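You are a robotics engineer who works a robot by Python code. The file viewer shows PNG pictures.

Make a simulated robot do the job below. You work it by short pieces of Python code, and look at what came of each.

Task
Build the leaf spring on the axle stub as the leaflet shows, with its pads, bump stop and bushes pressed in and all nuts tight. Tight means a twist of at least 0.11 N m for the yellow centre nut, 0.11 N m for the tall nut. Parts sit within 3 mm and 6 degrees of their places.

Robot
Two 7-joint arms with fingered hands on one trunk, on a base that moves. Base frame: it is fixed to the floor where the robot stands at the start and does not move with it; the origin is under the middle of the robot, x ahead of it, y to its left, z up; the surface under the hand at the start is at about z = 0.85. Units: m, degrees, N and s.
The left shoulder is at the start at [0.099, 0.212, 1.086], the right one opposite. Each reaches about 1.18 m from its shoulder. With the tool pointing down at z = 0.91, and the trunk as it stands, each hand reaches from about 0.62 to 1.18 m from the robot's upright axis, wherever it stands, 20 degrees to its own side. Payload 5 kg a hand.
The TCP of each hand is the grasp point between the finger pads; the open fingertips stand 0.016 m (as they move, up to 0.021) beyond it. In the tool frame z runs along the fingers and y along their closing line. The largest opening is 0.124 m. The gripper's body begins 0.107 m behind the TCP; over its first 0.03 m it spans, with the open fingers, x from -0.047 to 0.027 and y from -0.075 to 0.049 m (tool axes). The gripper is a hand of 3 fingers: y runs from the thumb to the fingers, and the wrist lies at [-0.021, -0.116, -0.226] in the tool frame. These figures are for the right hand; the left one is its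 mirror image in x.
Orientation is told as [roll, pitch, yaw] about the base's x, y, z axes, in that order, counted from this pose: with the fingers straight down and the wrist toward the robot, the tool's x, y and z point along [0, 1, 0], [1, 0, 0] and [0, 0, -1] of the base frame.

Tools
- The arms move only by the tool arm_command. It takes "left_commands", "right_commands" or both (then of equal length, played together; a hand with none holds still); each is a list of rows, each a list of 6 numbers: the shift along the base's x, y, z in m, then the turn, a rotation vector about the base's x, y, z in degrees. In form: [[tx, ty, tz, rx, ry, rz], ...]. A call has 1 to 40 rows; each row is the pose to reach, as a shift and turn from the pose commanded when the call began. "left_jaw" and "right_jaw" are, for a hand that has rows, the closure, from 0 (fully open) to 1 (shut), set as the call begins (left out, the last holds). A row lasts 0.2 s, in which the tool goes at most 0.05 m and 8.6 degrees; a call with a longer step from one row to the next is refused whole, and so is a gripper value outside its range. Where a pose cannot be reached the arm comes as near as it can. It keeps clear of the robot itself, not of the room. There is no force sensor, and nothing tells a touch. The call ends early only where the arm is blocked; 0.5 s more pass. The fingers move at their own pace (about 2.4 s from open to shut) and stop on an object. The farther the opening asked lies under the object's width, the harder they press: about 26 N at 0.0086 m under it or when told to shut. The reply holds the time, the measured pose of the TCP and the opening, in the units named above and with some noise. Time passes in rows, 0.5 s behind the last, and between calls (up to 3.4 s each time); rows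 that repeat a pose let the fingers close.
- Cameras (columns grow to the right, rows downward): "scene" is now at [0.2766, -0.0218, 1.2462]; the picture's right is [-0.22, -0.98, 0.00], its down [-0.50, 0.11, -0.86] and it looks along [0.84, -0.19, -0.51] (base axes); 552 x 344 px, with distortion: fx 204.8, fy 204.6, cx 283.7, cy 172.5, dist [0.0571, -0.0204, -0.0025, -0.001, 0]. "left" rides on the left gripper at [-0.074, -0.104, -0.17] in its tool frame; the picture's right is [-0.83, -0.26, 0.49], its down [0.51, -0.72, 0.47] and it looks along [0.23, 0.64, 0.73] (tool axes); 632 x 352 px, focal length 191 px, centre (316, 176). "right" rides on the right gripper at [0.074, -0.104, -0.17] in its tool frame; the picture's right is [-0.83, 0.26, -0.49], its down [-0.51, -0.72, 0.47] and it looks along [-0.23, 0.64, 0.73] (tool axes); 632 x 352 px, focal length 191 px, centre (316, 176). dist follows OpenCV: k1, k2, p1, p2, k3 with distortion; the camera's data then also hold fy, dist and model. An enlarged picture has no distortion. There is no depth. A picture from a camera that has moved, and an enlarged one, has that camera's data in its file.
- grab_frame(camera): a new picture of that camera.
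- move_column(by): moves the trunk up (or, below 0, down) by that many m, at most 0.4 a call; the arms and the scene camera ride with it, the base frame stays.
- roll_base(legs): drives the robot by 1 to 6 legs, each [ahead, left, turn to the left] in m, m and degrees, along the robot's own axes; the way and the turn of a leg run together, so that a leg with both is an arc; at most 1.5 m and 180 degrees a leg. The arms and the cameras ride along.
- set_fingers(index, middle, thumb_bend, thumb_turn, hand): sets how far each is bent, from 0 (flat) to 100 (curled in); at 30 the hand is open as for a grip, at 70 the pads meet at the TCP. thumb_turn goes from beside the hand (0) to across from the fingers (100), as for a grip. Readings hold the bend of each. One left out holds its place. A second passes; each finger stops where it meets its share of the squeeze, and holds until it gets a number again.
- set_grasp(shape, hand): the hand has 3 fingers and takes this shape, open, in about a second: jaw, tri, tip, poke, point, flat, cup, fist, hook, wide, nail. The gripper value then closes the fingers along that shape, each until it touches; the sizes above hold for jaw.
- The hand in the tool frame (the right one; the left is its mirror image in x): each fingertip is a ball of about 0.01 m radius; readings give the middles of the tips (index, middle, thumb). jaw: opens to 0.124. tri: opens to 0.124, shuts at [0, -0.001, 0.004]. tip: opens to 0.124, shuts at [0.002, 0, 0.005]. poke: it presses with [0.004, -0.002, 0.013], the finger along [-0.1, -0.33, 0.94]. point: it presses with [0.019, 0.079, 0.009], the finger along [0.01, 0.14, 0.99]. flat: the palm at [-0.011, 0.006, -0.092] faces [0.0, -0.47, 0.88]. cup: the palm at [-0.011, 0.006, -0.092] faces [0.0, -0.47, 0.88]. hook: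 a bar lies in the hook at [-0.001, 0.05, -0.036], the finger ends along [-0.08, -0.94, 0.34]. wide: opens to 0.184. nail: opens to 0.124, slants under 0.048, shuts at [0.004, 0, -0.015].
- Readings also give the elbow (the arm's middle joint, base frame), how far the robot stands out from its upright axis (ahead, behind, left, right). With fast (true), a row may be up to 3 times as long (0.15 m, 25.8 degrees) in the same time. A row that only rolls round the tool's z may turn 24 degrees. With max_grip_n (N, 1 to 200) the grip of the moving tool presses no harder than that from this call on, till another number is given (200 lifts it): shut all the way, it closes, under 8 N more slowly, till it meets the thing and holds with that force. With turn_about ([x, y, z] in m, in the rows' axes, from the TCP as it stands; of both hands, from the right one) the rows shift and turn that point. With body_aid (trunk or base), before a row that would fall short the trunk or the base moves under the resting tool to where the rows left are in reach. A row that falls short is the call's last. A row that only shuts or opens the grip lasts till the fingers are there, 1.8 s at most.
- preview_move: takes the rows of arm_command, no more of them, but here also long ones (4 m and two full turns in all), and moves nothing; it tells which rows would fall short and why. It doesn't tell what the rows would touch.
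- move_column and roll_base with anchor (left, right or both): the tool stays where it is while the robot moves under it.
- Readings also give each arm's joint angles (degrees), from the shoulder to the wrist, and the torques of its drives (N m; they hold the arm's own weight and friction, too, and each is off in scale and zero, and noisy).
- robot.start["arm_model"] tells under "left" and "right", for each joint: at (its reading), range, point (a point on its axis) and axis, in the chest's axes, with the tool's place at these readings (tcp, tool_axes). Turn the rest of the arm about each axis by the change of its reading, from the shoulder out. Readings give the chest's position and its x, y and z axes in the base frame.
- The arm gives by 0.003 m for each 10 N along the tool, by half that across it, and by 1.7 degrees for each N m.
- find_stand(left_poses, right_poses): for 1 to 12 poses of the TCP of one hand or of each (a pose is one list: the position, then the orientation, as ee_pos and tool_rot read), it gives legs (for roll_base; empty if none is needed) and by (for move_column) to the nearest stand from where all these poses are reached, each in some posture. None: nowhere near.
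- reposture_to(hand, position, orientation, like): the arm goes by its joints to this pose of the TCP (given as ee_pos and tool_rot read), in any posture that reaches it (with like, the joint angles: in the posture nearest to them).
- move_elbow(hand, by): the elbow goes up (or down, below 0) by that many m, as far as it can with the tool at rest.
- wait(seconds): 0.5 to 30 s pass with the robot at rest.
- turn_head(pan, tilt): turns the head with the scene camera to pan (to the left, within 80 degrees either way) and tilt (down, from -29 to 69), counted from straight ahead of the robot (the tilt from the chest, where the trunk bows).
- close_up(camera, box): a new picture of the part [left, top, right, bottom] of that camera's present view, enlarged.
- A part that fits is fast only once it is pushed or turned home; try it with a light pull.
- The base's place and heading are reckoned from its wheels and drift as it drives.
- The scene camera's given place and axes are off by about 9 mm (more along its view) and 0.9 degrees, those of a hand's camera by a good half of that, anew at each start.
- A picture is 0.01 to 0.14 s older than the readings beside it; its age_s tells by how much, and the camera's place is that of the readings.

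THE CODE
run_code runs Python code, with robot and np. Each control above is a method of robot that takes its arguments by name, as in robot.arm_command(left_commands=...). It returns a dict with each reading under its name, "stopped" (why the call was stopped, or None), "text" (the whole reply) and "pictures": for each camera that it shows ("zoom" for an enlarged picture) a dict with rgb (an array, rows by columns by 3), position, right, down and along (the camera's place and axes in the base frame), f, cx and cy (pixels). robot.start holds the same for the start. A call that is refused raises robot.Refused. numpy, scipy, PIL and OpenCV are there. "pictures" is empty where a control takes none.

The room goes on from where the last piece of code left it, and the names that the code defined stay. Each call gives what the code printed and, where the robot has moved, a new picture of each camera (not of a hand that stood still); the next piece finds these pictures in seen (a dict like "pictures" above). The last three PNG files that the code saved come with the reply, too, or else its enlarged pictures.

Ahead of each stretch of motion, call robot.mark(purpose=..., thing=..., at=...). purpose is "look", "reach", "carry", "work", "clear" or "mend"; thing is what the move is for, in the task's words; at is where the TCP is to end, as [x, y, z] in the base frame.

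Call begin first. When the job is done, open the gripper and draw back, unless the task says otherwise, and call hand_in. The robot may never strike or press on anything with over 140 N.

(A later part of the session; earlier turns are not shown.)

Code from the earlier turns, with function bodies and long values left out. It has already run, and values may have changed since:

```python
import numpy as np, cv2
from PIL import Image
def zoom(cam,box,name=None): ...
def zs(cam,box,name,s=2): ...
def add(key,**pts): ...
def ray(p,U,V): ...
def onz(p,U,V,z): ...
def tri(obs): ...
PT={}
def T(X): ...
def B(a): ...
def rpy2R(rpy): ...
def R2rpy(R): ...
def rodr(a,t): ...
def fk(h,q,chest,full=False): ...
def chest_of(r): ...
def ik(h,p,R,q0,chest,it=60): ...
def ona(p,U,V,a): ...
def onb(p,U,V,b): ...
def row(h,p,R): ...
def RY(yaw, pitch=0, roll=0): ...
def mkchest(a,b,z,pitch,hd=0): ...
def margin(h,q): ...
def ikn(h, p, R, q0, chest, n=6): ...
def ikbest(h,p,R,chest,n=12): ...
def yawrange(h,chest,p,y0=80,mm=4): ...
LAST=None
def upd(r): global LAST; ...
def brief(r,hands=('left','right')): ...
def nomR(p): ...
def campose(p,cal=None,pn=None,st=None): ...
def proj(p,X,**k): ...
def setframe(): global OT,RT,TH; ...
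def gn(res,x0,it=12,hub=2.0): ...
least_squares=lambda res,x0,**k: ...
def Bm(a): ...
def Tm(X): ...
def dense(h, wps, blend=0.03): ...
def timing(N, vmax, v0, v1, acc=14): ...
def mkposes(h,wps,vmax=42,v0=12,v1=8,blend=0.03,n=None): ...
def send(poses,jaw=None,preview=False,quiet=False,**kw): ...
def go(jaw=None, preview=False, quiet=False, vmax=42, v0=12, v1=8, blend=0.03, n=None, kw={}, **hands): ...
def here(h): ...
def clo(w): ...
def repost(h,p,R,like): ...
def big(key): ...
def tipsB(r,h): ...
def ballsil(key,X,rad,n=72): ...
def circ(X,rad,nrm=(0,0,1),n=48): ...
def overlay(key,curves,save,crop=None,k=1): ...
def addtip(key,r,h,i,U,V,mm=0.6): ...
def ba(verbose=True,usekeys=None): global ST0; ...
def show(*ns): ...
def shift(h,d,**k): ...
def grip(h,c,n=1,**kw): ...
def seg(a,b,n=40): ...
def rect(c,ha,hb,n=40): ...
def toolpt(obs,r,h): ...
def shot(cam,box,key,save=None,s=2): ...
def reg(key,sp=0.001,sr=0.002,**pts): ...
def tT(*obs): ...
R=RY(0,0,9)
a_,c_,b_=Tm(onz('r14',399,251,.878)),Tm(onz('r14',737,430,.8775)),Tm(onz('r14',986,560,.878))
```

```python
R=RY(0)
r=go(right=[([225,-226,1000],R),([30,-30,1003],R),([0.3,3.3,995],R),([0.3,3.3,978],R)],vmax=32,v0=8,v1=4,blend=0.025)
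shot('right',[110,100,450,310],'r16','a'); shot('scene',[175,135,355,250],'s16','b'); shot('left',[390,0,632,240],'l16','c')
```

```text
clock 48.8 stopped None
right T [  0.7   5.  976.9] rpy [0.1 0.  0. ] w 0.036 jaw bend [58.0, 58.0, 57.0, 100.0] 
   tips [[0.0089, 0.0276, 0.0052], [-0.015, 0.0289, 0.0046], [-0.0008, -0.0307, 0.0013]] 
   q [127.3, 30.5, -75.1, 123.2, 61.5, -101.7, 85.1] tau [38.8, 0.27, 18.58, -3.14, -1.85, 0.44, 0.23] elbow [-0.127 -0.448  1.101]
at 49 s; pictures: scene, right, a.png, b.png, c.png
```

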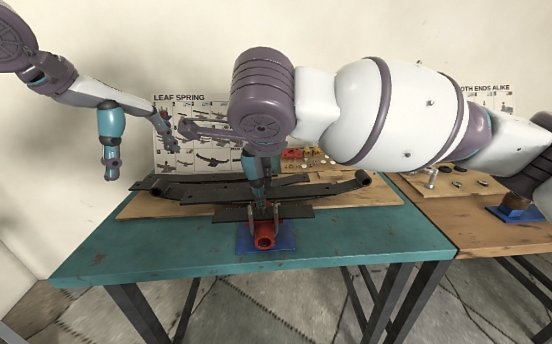

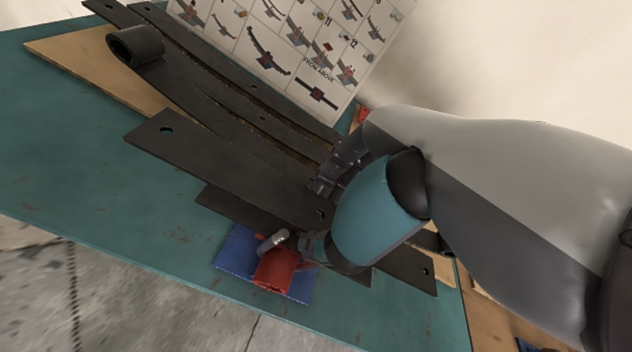

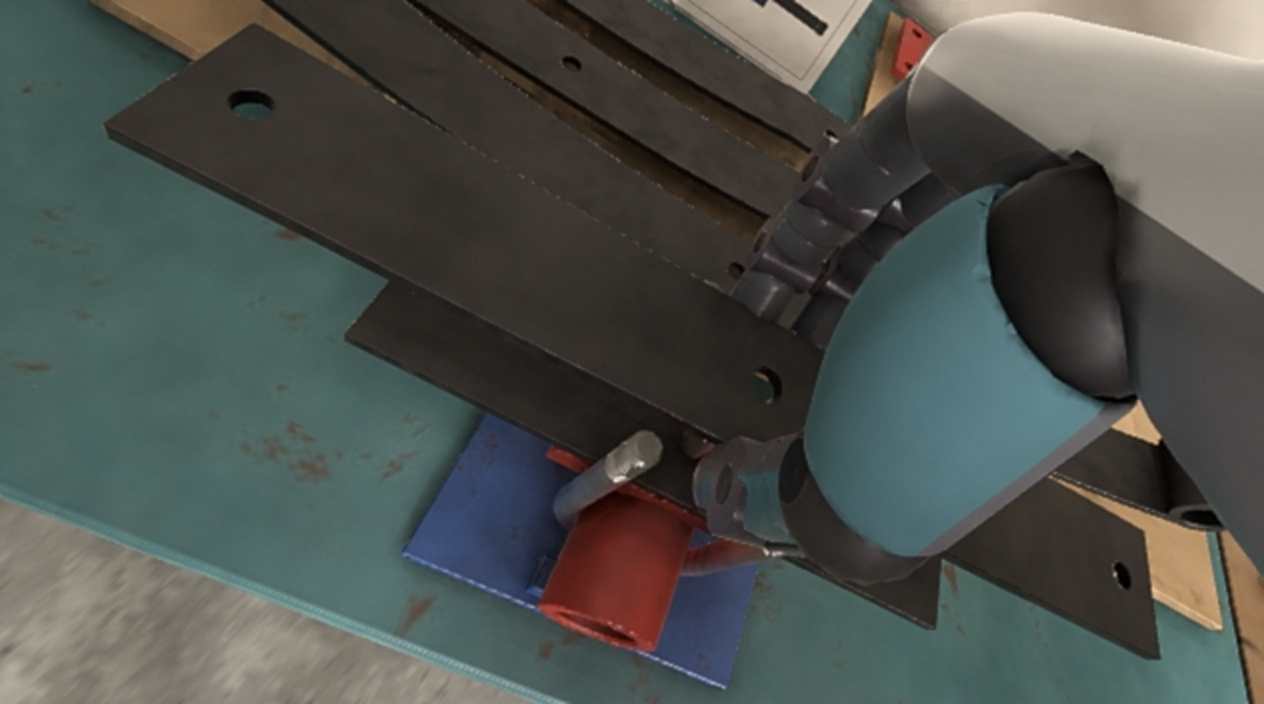

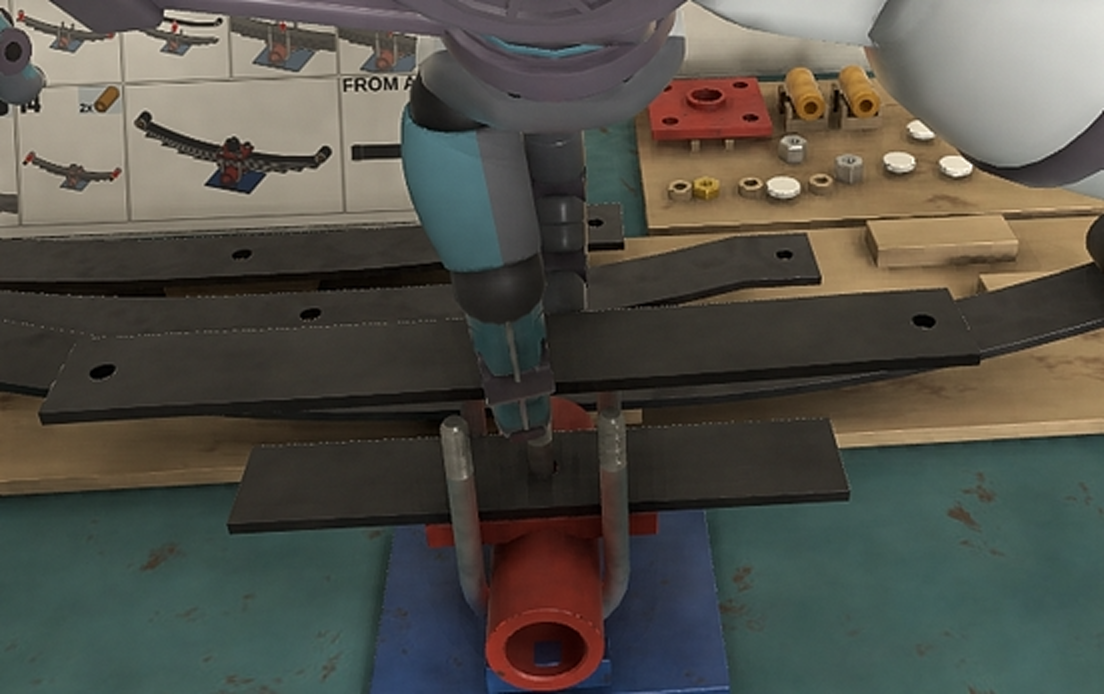

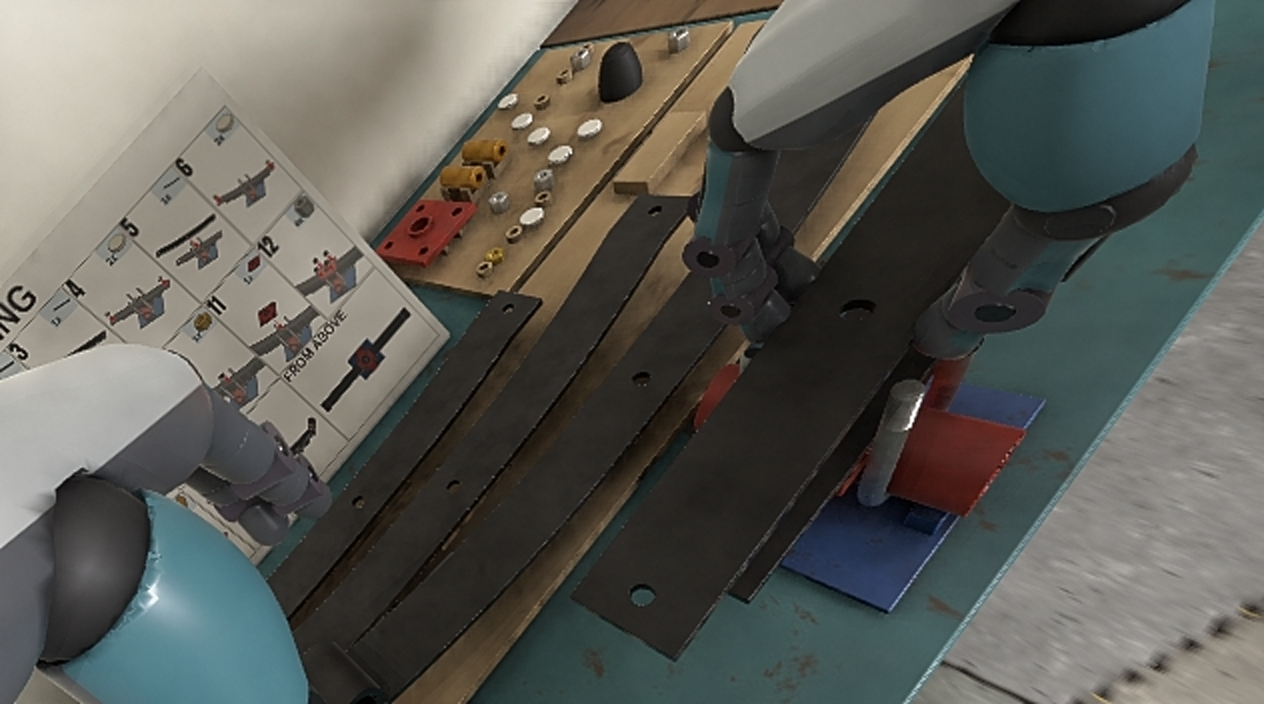

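```python
reg('r16',UFL=(648,445),BPfl=(403,552),BPfr=(725,686),L4c=(571,63),BDfr=(1221,627))
reg('s16',UFL=(453,422),L3c=(241,254),L4c=(310,313),L4b=(784,254),P1=(783,185),P3=(955,164),BPbr=(706,510))
reg('l16',UFL=(910,386),BPfr=(1046,399),BPfl=(891,610),L5c=(641,378),L4c=(453,486),L3c=(358,502),L4b=(655,210),L3b=(507,307),P1=(531,215),P3=(589,127))
print('c',tT(('r16',765,385),('l16',857,308)),'left',tT(('r16',252,104),('l16',642,595),('s16',103,372)),'right',tT(('r16',1122,575),('s16',924,321)))
```

```text
reg r16 [-0.2 -0.6 -0.6  0.4  0.6 -0.3] res 0.6
reg s16 [ 1.1 -0.5 -0.2  0.1  0.5 -0.2] res 31.1
reg l16 [ 0.5 -0.5 -1.1  0.7 -0.4  0.8] res 0.9
c (array([  2. ,   3. , 974.4]), [0.24, 0.24]) left (array([  0.1, 157.5, 975.2]), [0.19, 0.19, 0.14]) right (array([   2.9, -149.9,  977.4]), [0.07, 0.07])
at 49 s; pictures: none, as the robot has not moved
```

```python
R=RY(-0.5,0,0.4)
r=go(right=[([-1.3,0.4,976],R),([-1.3,0.4,962],R)],vmax=5,v0=3,v1=3,blend=0.001,quiet=True)
shot('right',[250,170,360,290],'r17','a'); shot('left',[440,70,560,190],'l17','b'); brief(r,['right'])
```

```text
clock 50.1 stopped None
right T [  0.5   1.  962. ] rpy [ 0.5 -0.1 -0.4] w 0.036 jaw bend [58.0, 58.0, 57.0, 100.0] 
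   tips [[0.0089, 0.0276, 0.0052], [-0.015, 0.0289, 0.0046], [0.0001, -0.031, 0.0047]] 
   q [125.6, 31.4, -76.0, 124.1, 59.7, -100.7, 85.8] tau [38.49, 0.52, 17.73, -2.58, -1.93, -0.06, 0.18] elbow [-0.133 -0.455  1.091]
at 50 s; pictures: scene, right, a.png, b.png
```

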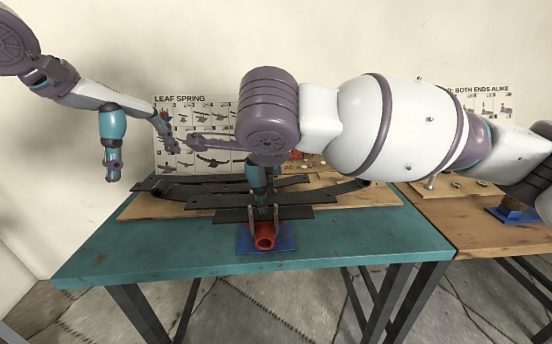

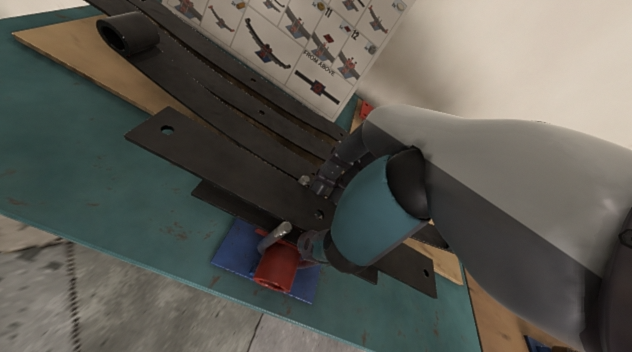

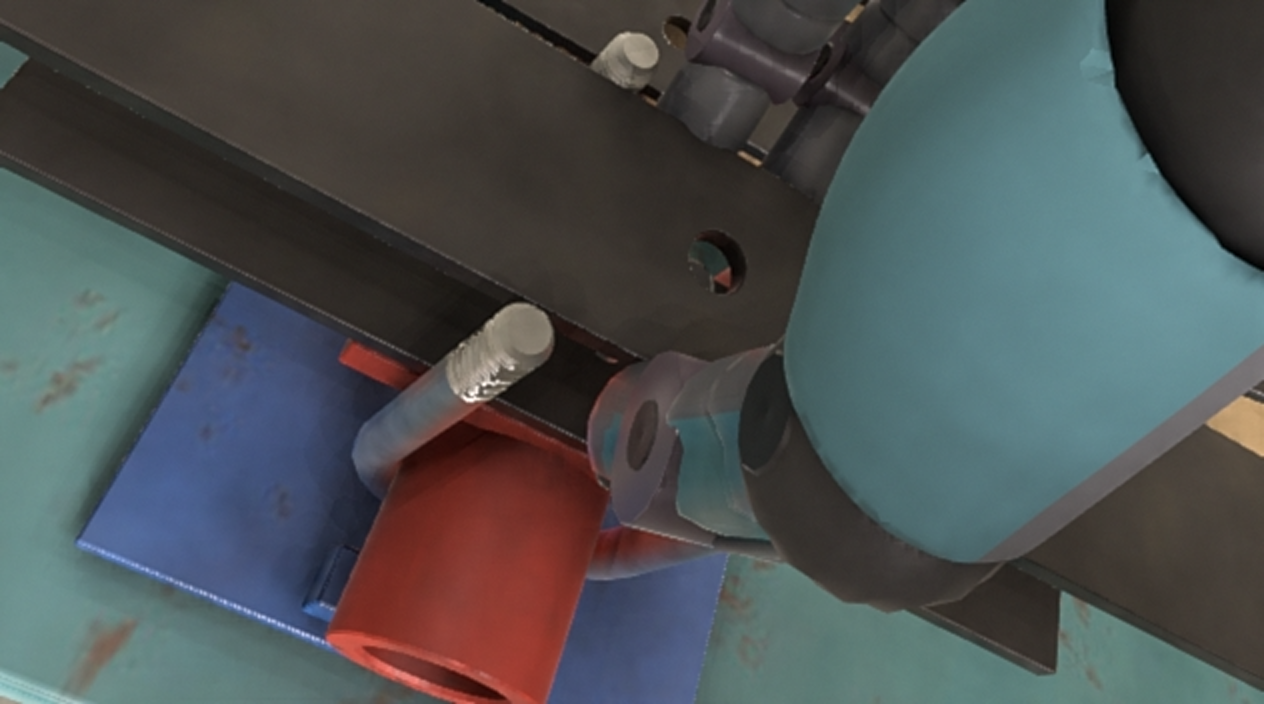

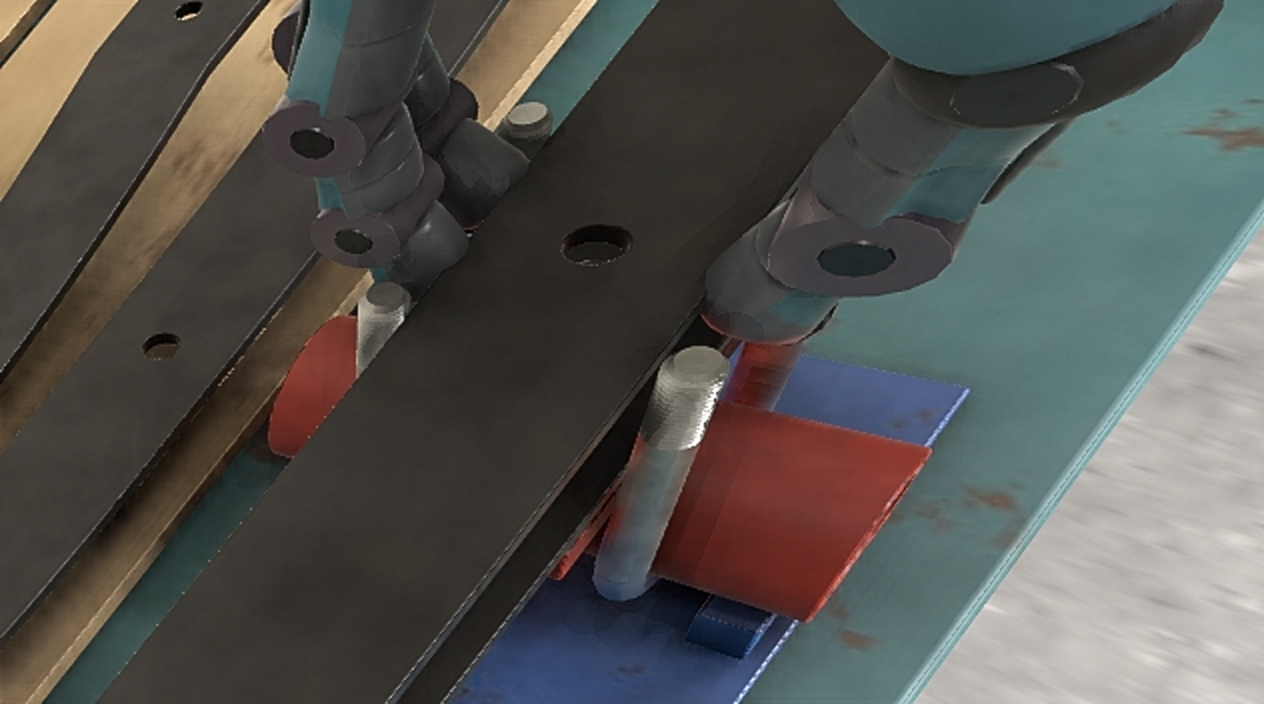

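```python
reg('r17',UFL=(526,330),UBL=(640,51),BPfl=(79,541)); reg('l17',UFL=(698,361),UBL=(386,293),UBR=(529,114),BPfr=(969,389),L5c=(161,346),L4b=(188,10))
hc=tT(('r17',717,262),('l17',596,244)); print(hc)
p,R=here('right'); p=p-np.array([hc[0][0],hc[0][1]-0.3,0])*0.8
r=go(right=[([p[0],p[1],960],R),([p[0],p[1],950],R)],vmax=3,v0=2,v1=3,blend=0.001,quiet=True); brief(r,['right'])
if abs(Tm(r['right_ee_pos'])[2]-950)<2: r=go(right=[([p[0],p[1],925],R)],vmax=7,v0=4,v1=2)
shot('left',[440,70,560,190],'l18','a'); shot('scene',[185,175,345,255],'s18','b')
```

```text
reg r17 [ 0.3 -0.4 -0.1  1.3 -0.6  0.5] res 2.0
reg l17 [ 0.6  0.9  0.2 -1.3  2.2  0.2] res 2.0
(array([  1.1,  -0.3, 960.1]), [0.02, 0.02])
clock 51.4 stopped None
right T [ -1.5   1.  947.6] rpy [ 0.4 -0.1 -0.4] w 0.036 jaw bend [58.0, 58.0, 57.0, 100.0] 
   tips [[0.0089, 0.0276, 0.0052], [-0.015, 0.0291, 0.0052], [0.0001, -0.031, 0.0047]] 
   q [124.6, 31.6, -76.7, 124.6, 58.4, -100.3, 86.1] tau [37.84, 0.58, 18.46, -2.17, -1.91, -0.25, 0.0] elbow [-0.134 -0.456  1.085]
at 51 s; pictures: scene, right, a.png, b.png
```

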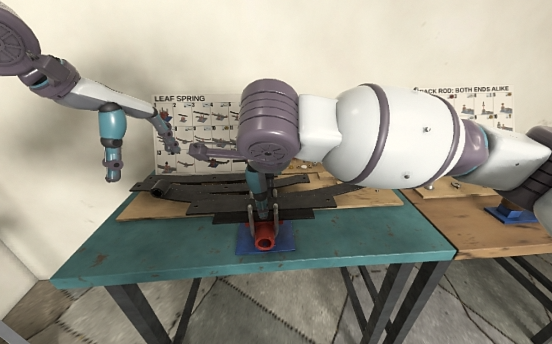

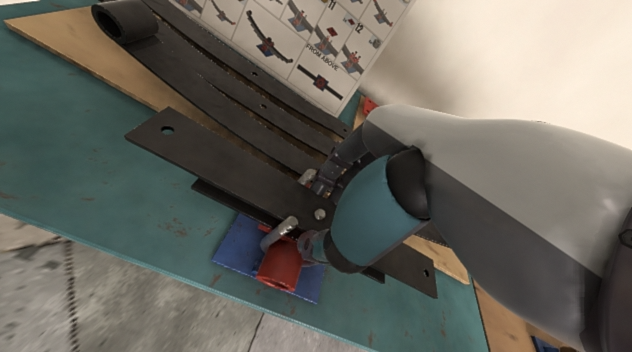

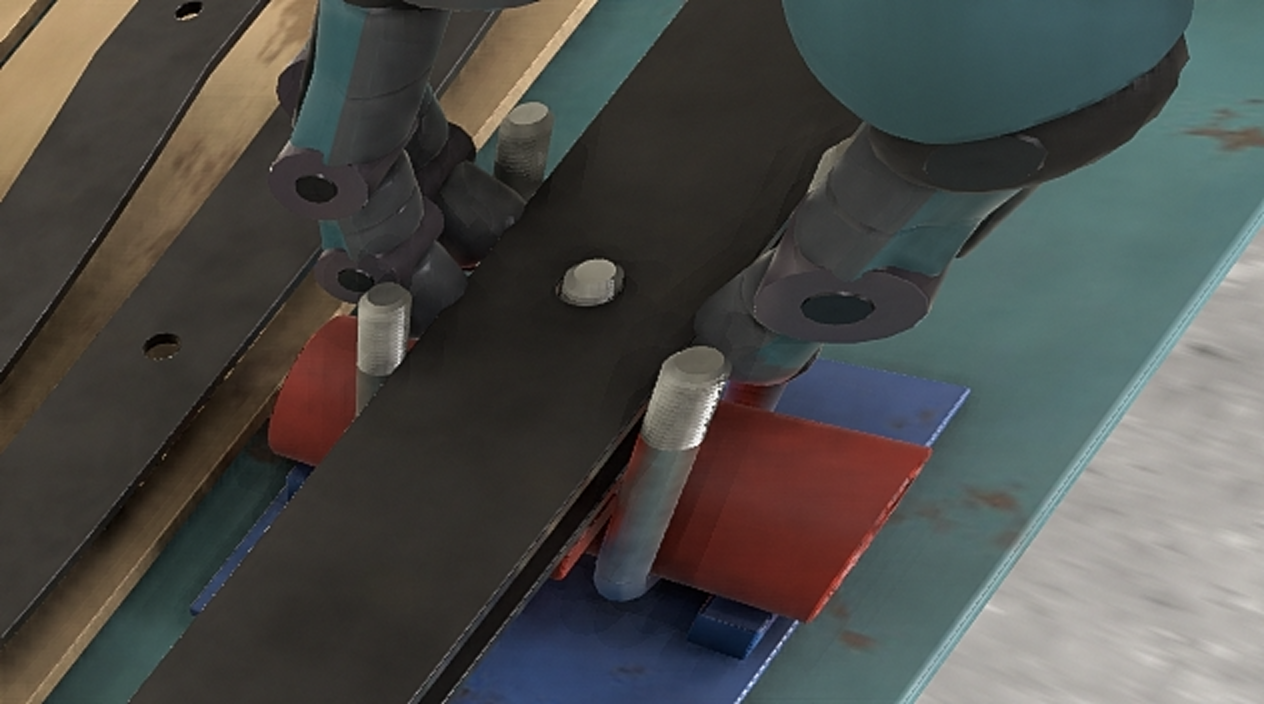

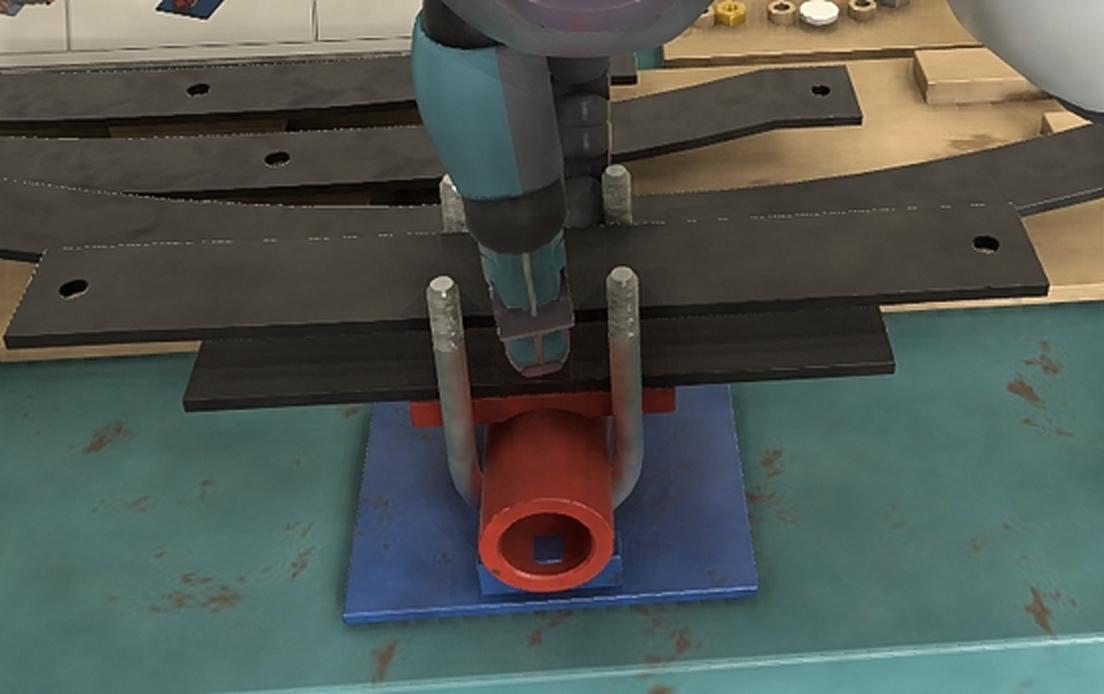

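```python
p,R=here('right')
r=go(right=[([p[0],p[1],924.5],R)],vmax=7,v0=4,v1=2)
robot.mark(purpose='clear',thing='second leaf',at=list(Bm([0,0,1000])))
r=grip('right',clo(52),quiet=True)
r=go(right=[([0,0,1005],R)],vmax=30,v0=10,v1=10,quiet=True)
robot.mark(purpose='reach',thing='pad',at=list(Bm([344,-233,870])))
r=upd(robot.set_grasp(shape='nail',hand='right')); brief(r,['right'])
shot('left',[400,0,632,220],'l19','a'); shot('scene',[185,175,345,255],'s19','b')
```

```text
clock 52.9 stopped None
right T [ -2.6   1.1 925.3] rpy [ 0.4 -0.3 -0.4] w 0.036 jaw bend [58.0, 58.0, 57.0, 100.0] 
   tips [[0.0089, 0.0276, 0.0052], [-0.015, 0.0274, 0.005], [0.0008, -0.0291, 0.0041]] 
   q [123.4, 31.9, -78.4, 125.4, 56.2, -99.2, 87.1] tau [35.46, 0.95, 16.38, -0.29, -0.83, -0.33, 0.11] elbow [-0.133 -0.458  1.073]
clock 56.6 stopped None
right T [  -1.1    1.4 1004.7] rpy [ 0.6  0.1 -0.5] w 0.1196 nail bend [30.0, 91.0, 33.0, 97.0] 
   tips [[0.0004, 0.0704, 0.0034], [-0.0131, -0.0054, -0.0514], [-0.0002, -0.0714, 0.0028]] 
   q [129.5, 30.9, -73.6, 122.6, 64.3, -102.4, 84.7] tau [34.5, -1.3, 15.54, -3.21, -1.23, 0.16, 0.04] elbow [-0.132 -0.454  1.119]
at 57 s; pictures: scene, right, a.png, b.png
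```

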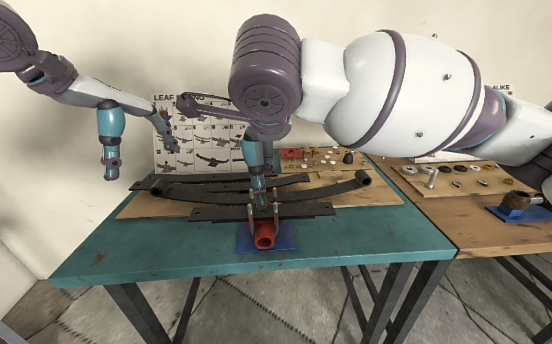

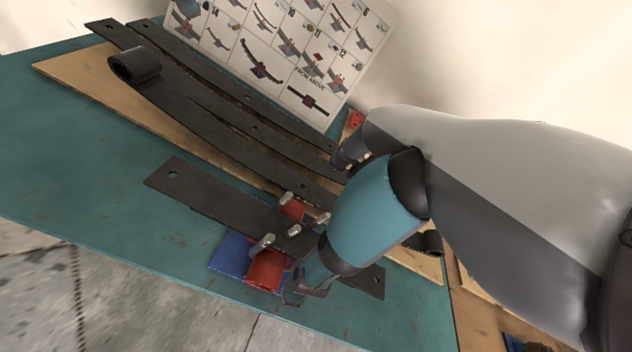

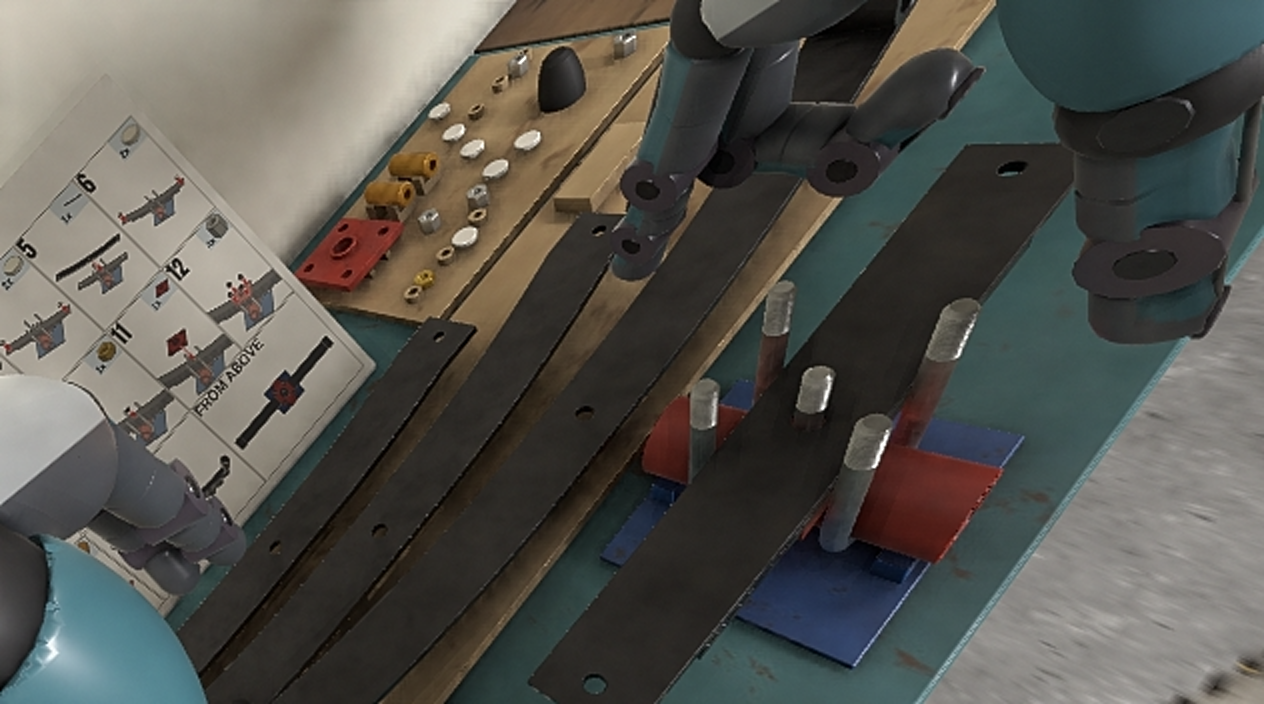

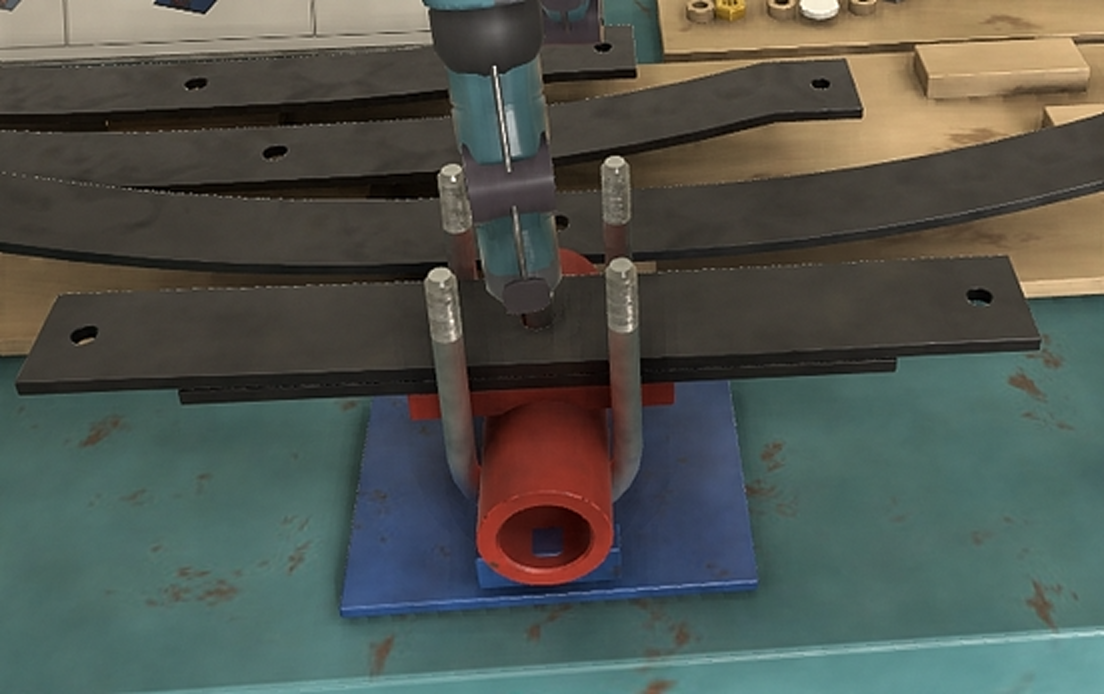

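```python
show('P1','P2','P3','P4','P5','P6','N1','N2','N3','N4','Y')
pp=Tm(PT['P2'])
r=go(right=[([150,-100,1000],RY(0)),([pp[0],pp[1],950],RY(0)),([pp[0],pp[1],895],RY(0))],jaw={'right':clo(33)},blend=0.03)
R20=r
shot('right',[265,165,365,265],'r20','a'); shot('left',[360,0,440,70],'l20','b'); shot('scene',[295,125,355,175],'s20','c')
```

```text
P1 [316.2, -150.2, 865.3]; P2 [343.7, -232.9, 865.4]; P3 [335.0, -269.1, 865.4]; P4 [390.4, -261.3, 865.3]; P5 [430.8, -285.7, 865.5]; P6 [477.3, -321.0, 865.4]; N1 [367.5, -165.3, 871.2]; N2 [336.1, -197.2, 871.2]; N3 [420.7, -379.6, 871.4]; N4 [317.2, -388.8, 871.3]; Y [323.5, -100.9, 865.1]
clock 59.9 stopped None
right T [ 344.3 -231.7  894.2] rpy [-0.2  0.1 -0.2] w 0.0338 nail bend [70.0, 93.0, 50.0, 100.0] 
   tips [[0.0041, 0.0262, -0.0154], [-0.0127, -0.005, -0.0569], [0.0021, -0.0269, -0.0156]] 
   q [121.0, 34.9, -76.1, 72.6, 60.2, -69.4, 38.4] tau [45.99, 1.03, 16.2, 1.66, -0.6, 1.02, 0.03] elbow [-0.149 -0.48   1.054]
at 60 s; pictures: scene, right, a.png, b.png, c.png
```

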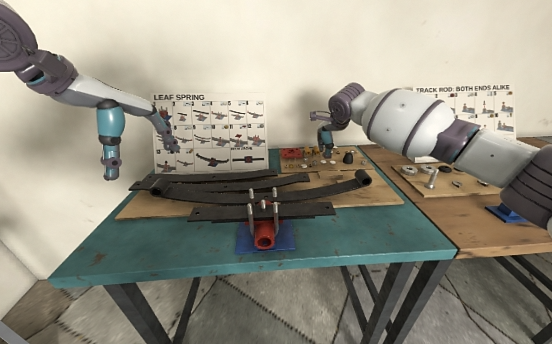

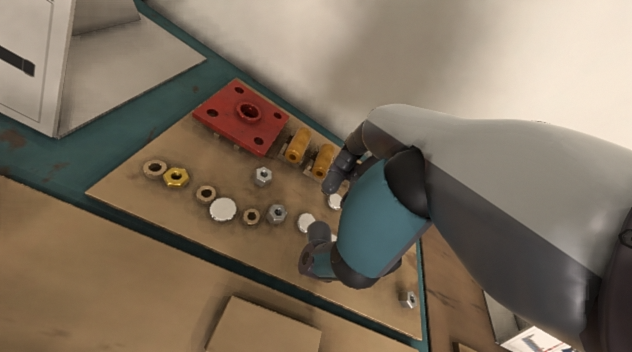

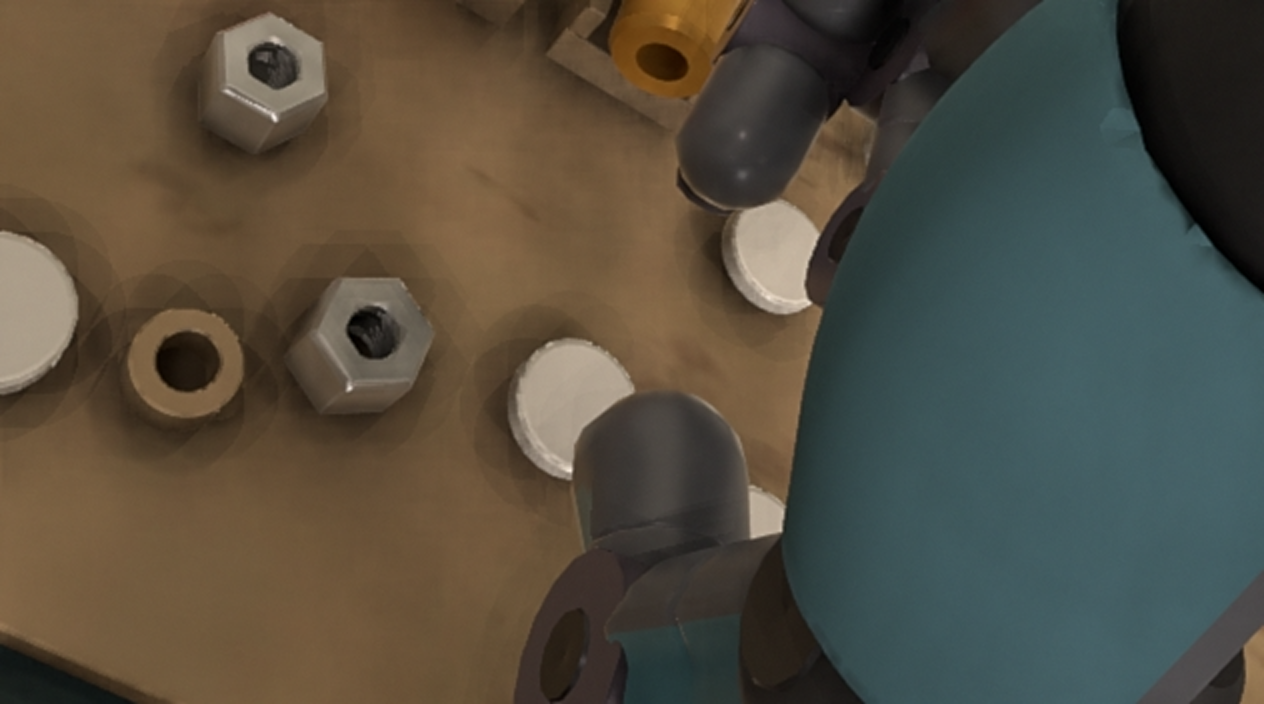

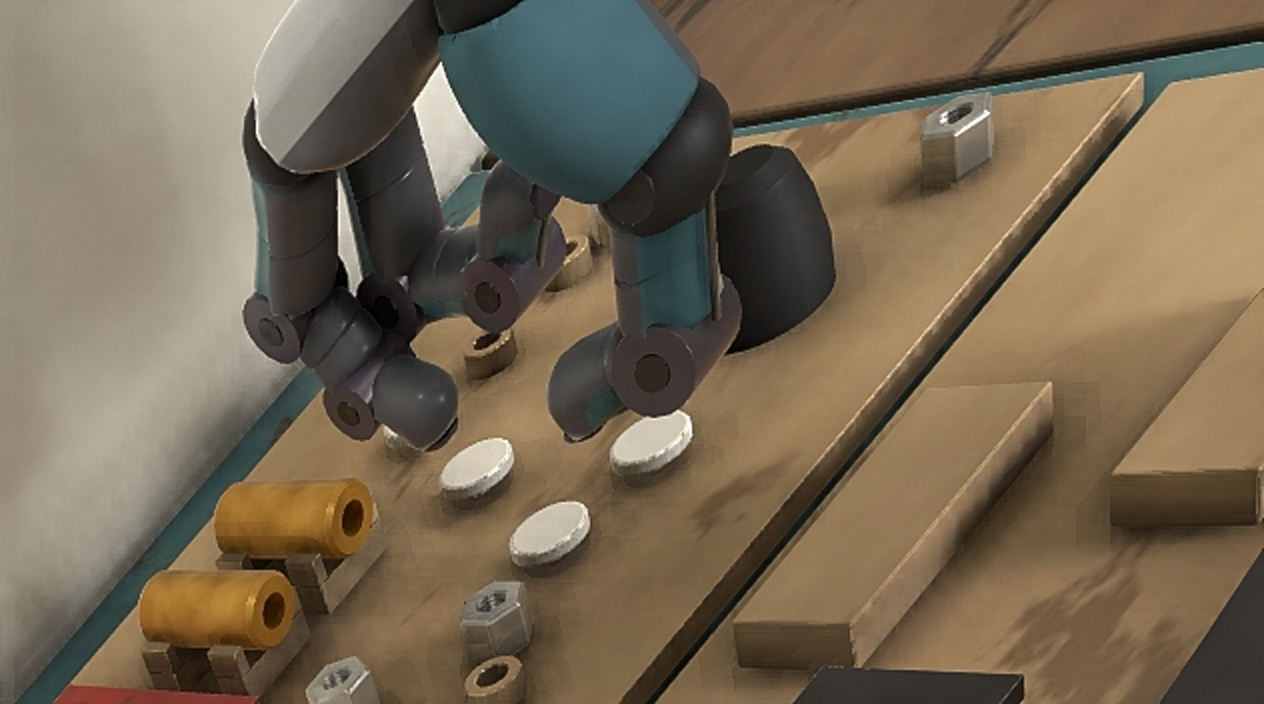

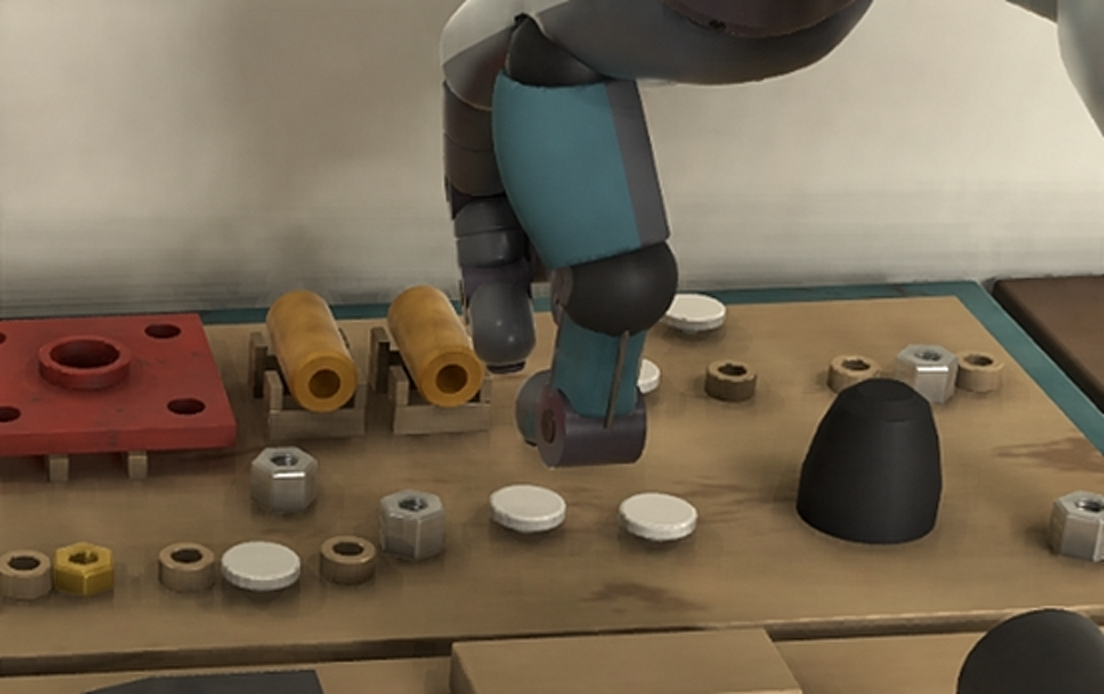

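```python
def crop(key,box,k,save):
    im=big(key)[box[1]:box[3],box[0]:box[2]]; Image.fromarray(cv2.resize(im,None,fx=k,fy=k,interpolation=cv2.INTER_CUBIC)).save(save+'.png')
reg('r20',N1=(274,65),N2=(374,332),R3=(188,362),P2=(573,407))
reg('l20',P2=(550,530),P3=(652,441),P4=(477,465),N2=(495,598),N4=(958,110),R4=(490,345),TRfr=(1141,74))
reg('s20',P1=(261,562),P2=(527,505),P3=(657,513),N1=(285,460),N2=(411,504),Y=(84,557),R4=(731,372),N3=(928,356),TRbr=(957,296))
tp=tipsB(R20,'right')
overlay('l20',[ballsil('l20',x,rr,24) for x,rr in zip(tp[[0,2]],(.0096,.0105))]+[circ(PT['P2'],.011,n=24),circ(PT['P2']-[0,0,.003],.011,n=24)],'a',[360,310,680,580],3)
overlay('s20',[ballsil('s20',x,rr,24) for x,rr in zip(tp[[0,2]],(.0096,.0105))]+[circ(PT['P2'],.011,n=24),circ(PT['P2']-[0,0,.003],.011,n=24),circ(PT['P2']-[0,0,.008],.004,n=12)],'b',[430,290,720,560],3)
overlay('r20',[ballsil('r20',x,rr,24) for x,rr in zip(tp[[0,2]],(.0096,.0105))]+[circ(PT['P2'],.011,n=24)],'c',[480,60,880,560],2);
```

```text
reg r20 [-0.1  0.7  0.4 -0.8  0.6  1.4] res 2.1
reg l20 [ 0.6  1.6  0.6 -2.  -1.  -0.1] res 6.2
reg s20 [-0.  -0.3  0.  -0.3  0.2  0.7] res 1.5
at 60 s; pictures: a.png, b.png, c.png
```

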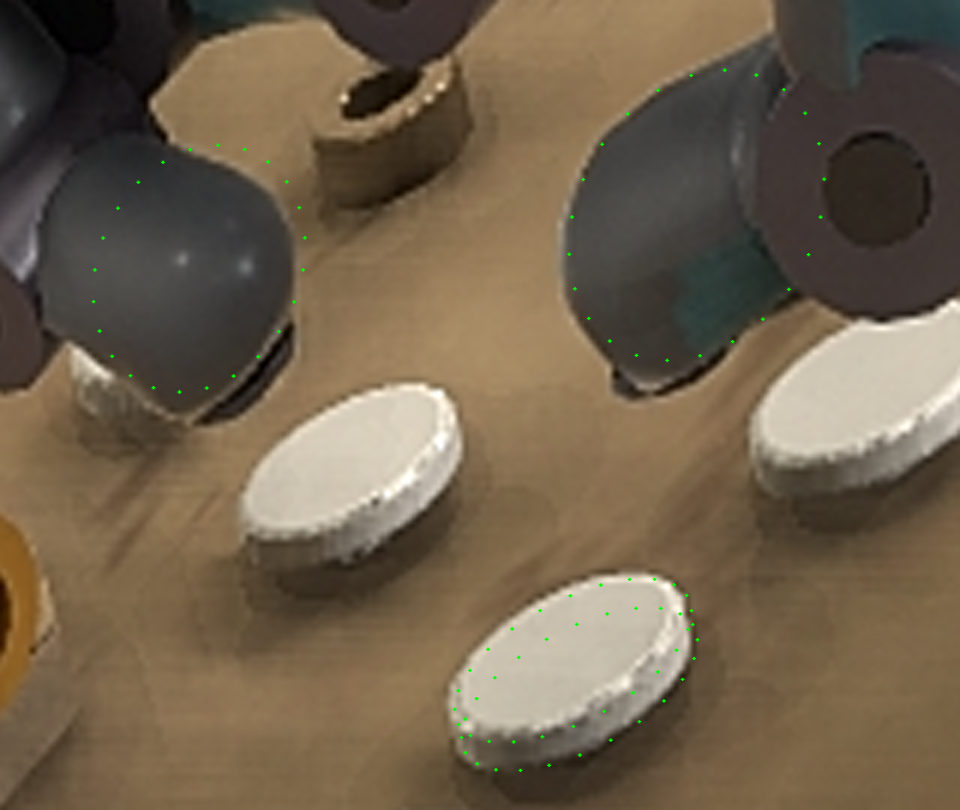

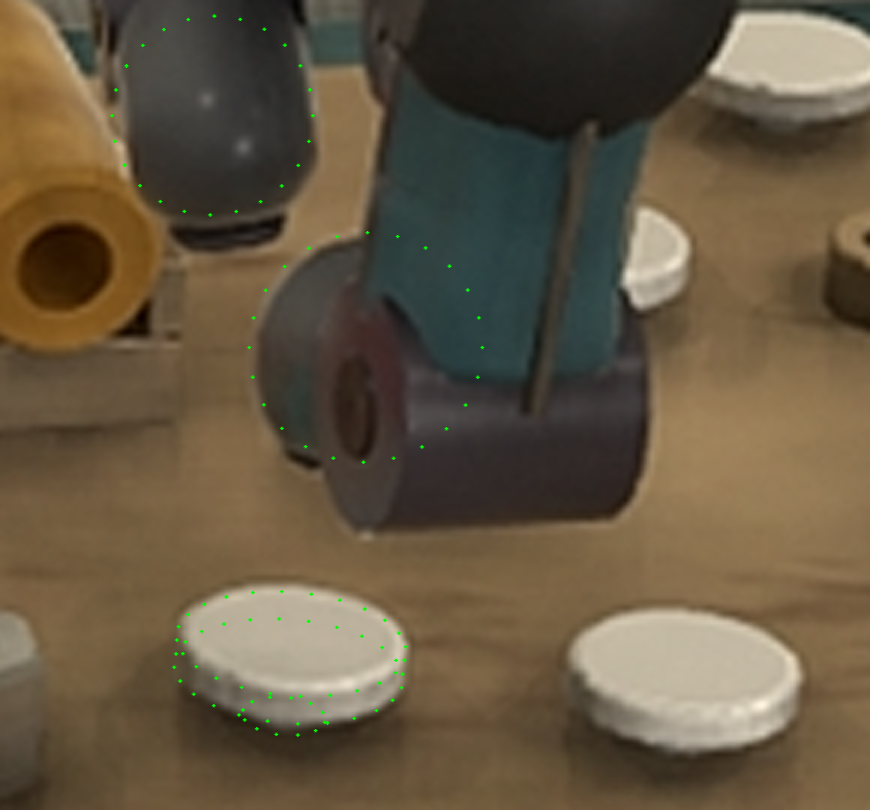

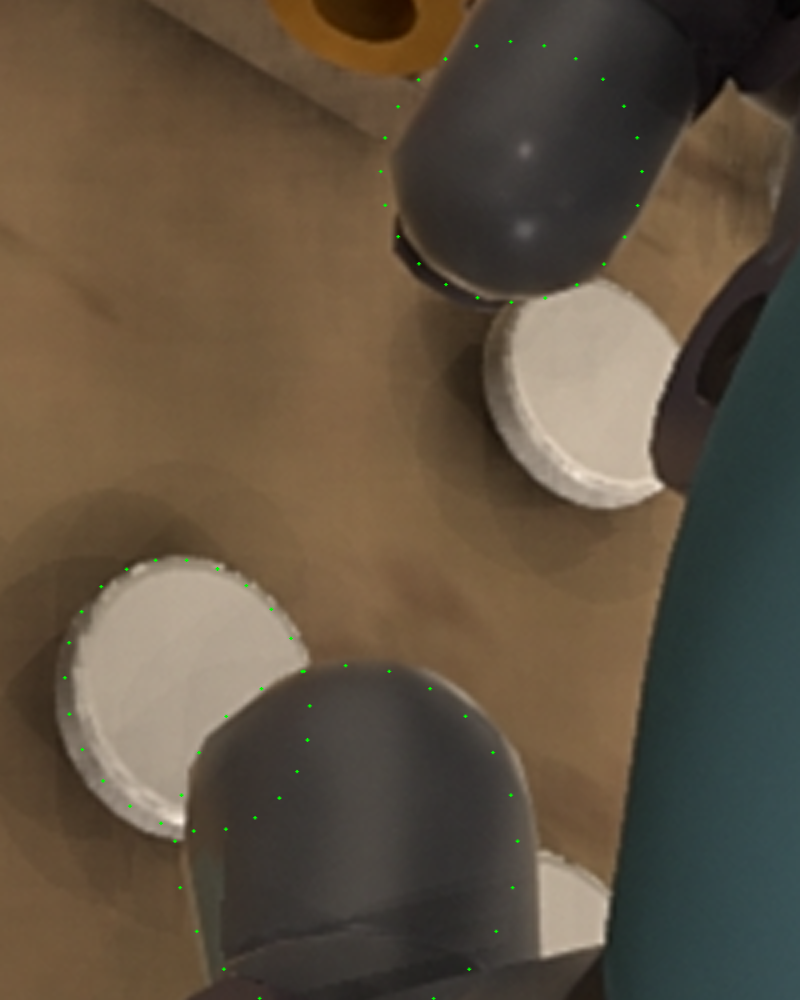

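```python
print('index nail',tT(('s20',507.3,369.3),('r20',700,204),('l20',447,436.7)),'ball',Tm(tp[0]))
print('thumb nail near corner',onb('l20',566,435,Tm(tp[2])[1]/1000+.005)*1000,onb('l20',575,442,Tm(tp[2])[1]/1000+.005)*1000,tT(('l20',575,441),('s20',530,442)),'ball',Tm(tp[2]))
print('thumb cap',tT(('l20',652,373),('s20',548,427),('r20',564,655)))
print('index cap',onb('l20',348,411,Tm(tp[0])[1]/1000+.012)*1000)
print('tray',Tm(PT['TRfr']),Tm(PT['TRbr']))
```

```text
index nail (array([ 368. , -229.9,  897.3]), [0.31, 0.67, 0.61]) ball [ 370.4953 -227.6657  909.5398]
thumb nail near corner [ 324.3615 -224.4858  899.4388] [ 322.0098 -224.4858  897.364 ] (array([ 323.4, -226.1,  896.2]), [0.23, 0.23]) ball [ 317.3893 -229.4858  909.8395]
thumb cap (array([ 292.4, -221.8,  916.2]), [0.52, 0.33, 0.52])
index cap [ 387.1442 -215.6657  916.0799]
tray [ 282.731  -419.0624  857.3063] [ 496.3305 -419.9949  857.5156]
at 60 s; pictures: none, as the robot has not moved
```

```python
r=shift('right',[-2,-3.0,-32.5],jaw={'right':clo(19)},vmax=10,v0=8,v1=3,n=6); R21=r
shot('right',[290,170,365,245],'r21','a'); shot('left',[375,25,435,80],'l21','b'); shot('scene',[298,135,353,175],'s21','c')
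```

```text
clock 61.6 stopped None
right T [ 340.5 -235.4  863.4] rpy [-0.2  0.1 -0.2] w 0.0193 nail bend [72.0, 93.0, 50.0, 100.0] 
   tips [[0.005, 0.0188, -0.0136], [-0.0134, -0.0049, -0.0562], [0.0026, -0.0212, -0.0169]] 
   q [118.6, 35.5, -76.1, 73.4, 58.6, -67.7, 39.2] tau [45.41, 1.21, 16.1, 1.96, -0.56, 1.16, 0.07] elbow [-0.148 -0.482  1.036]
at 62 s; pictures: scene, right, a.png, b.png, c.png
```

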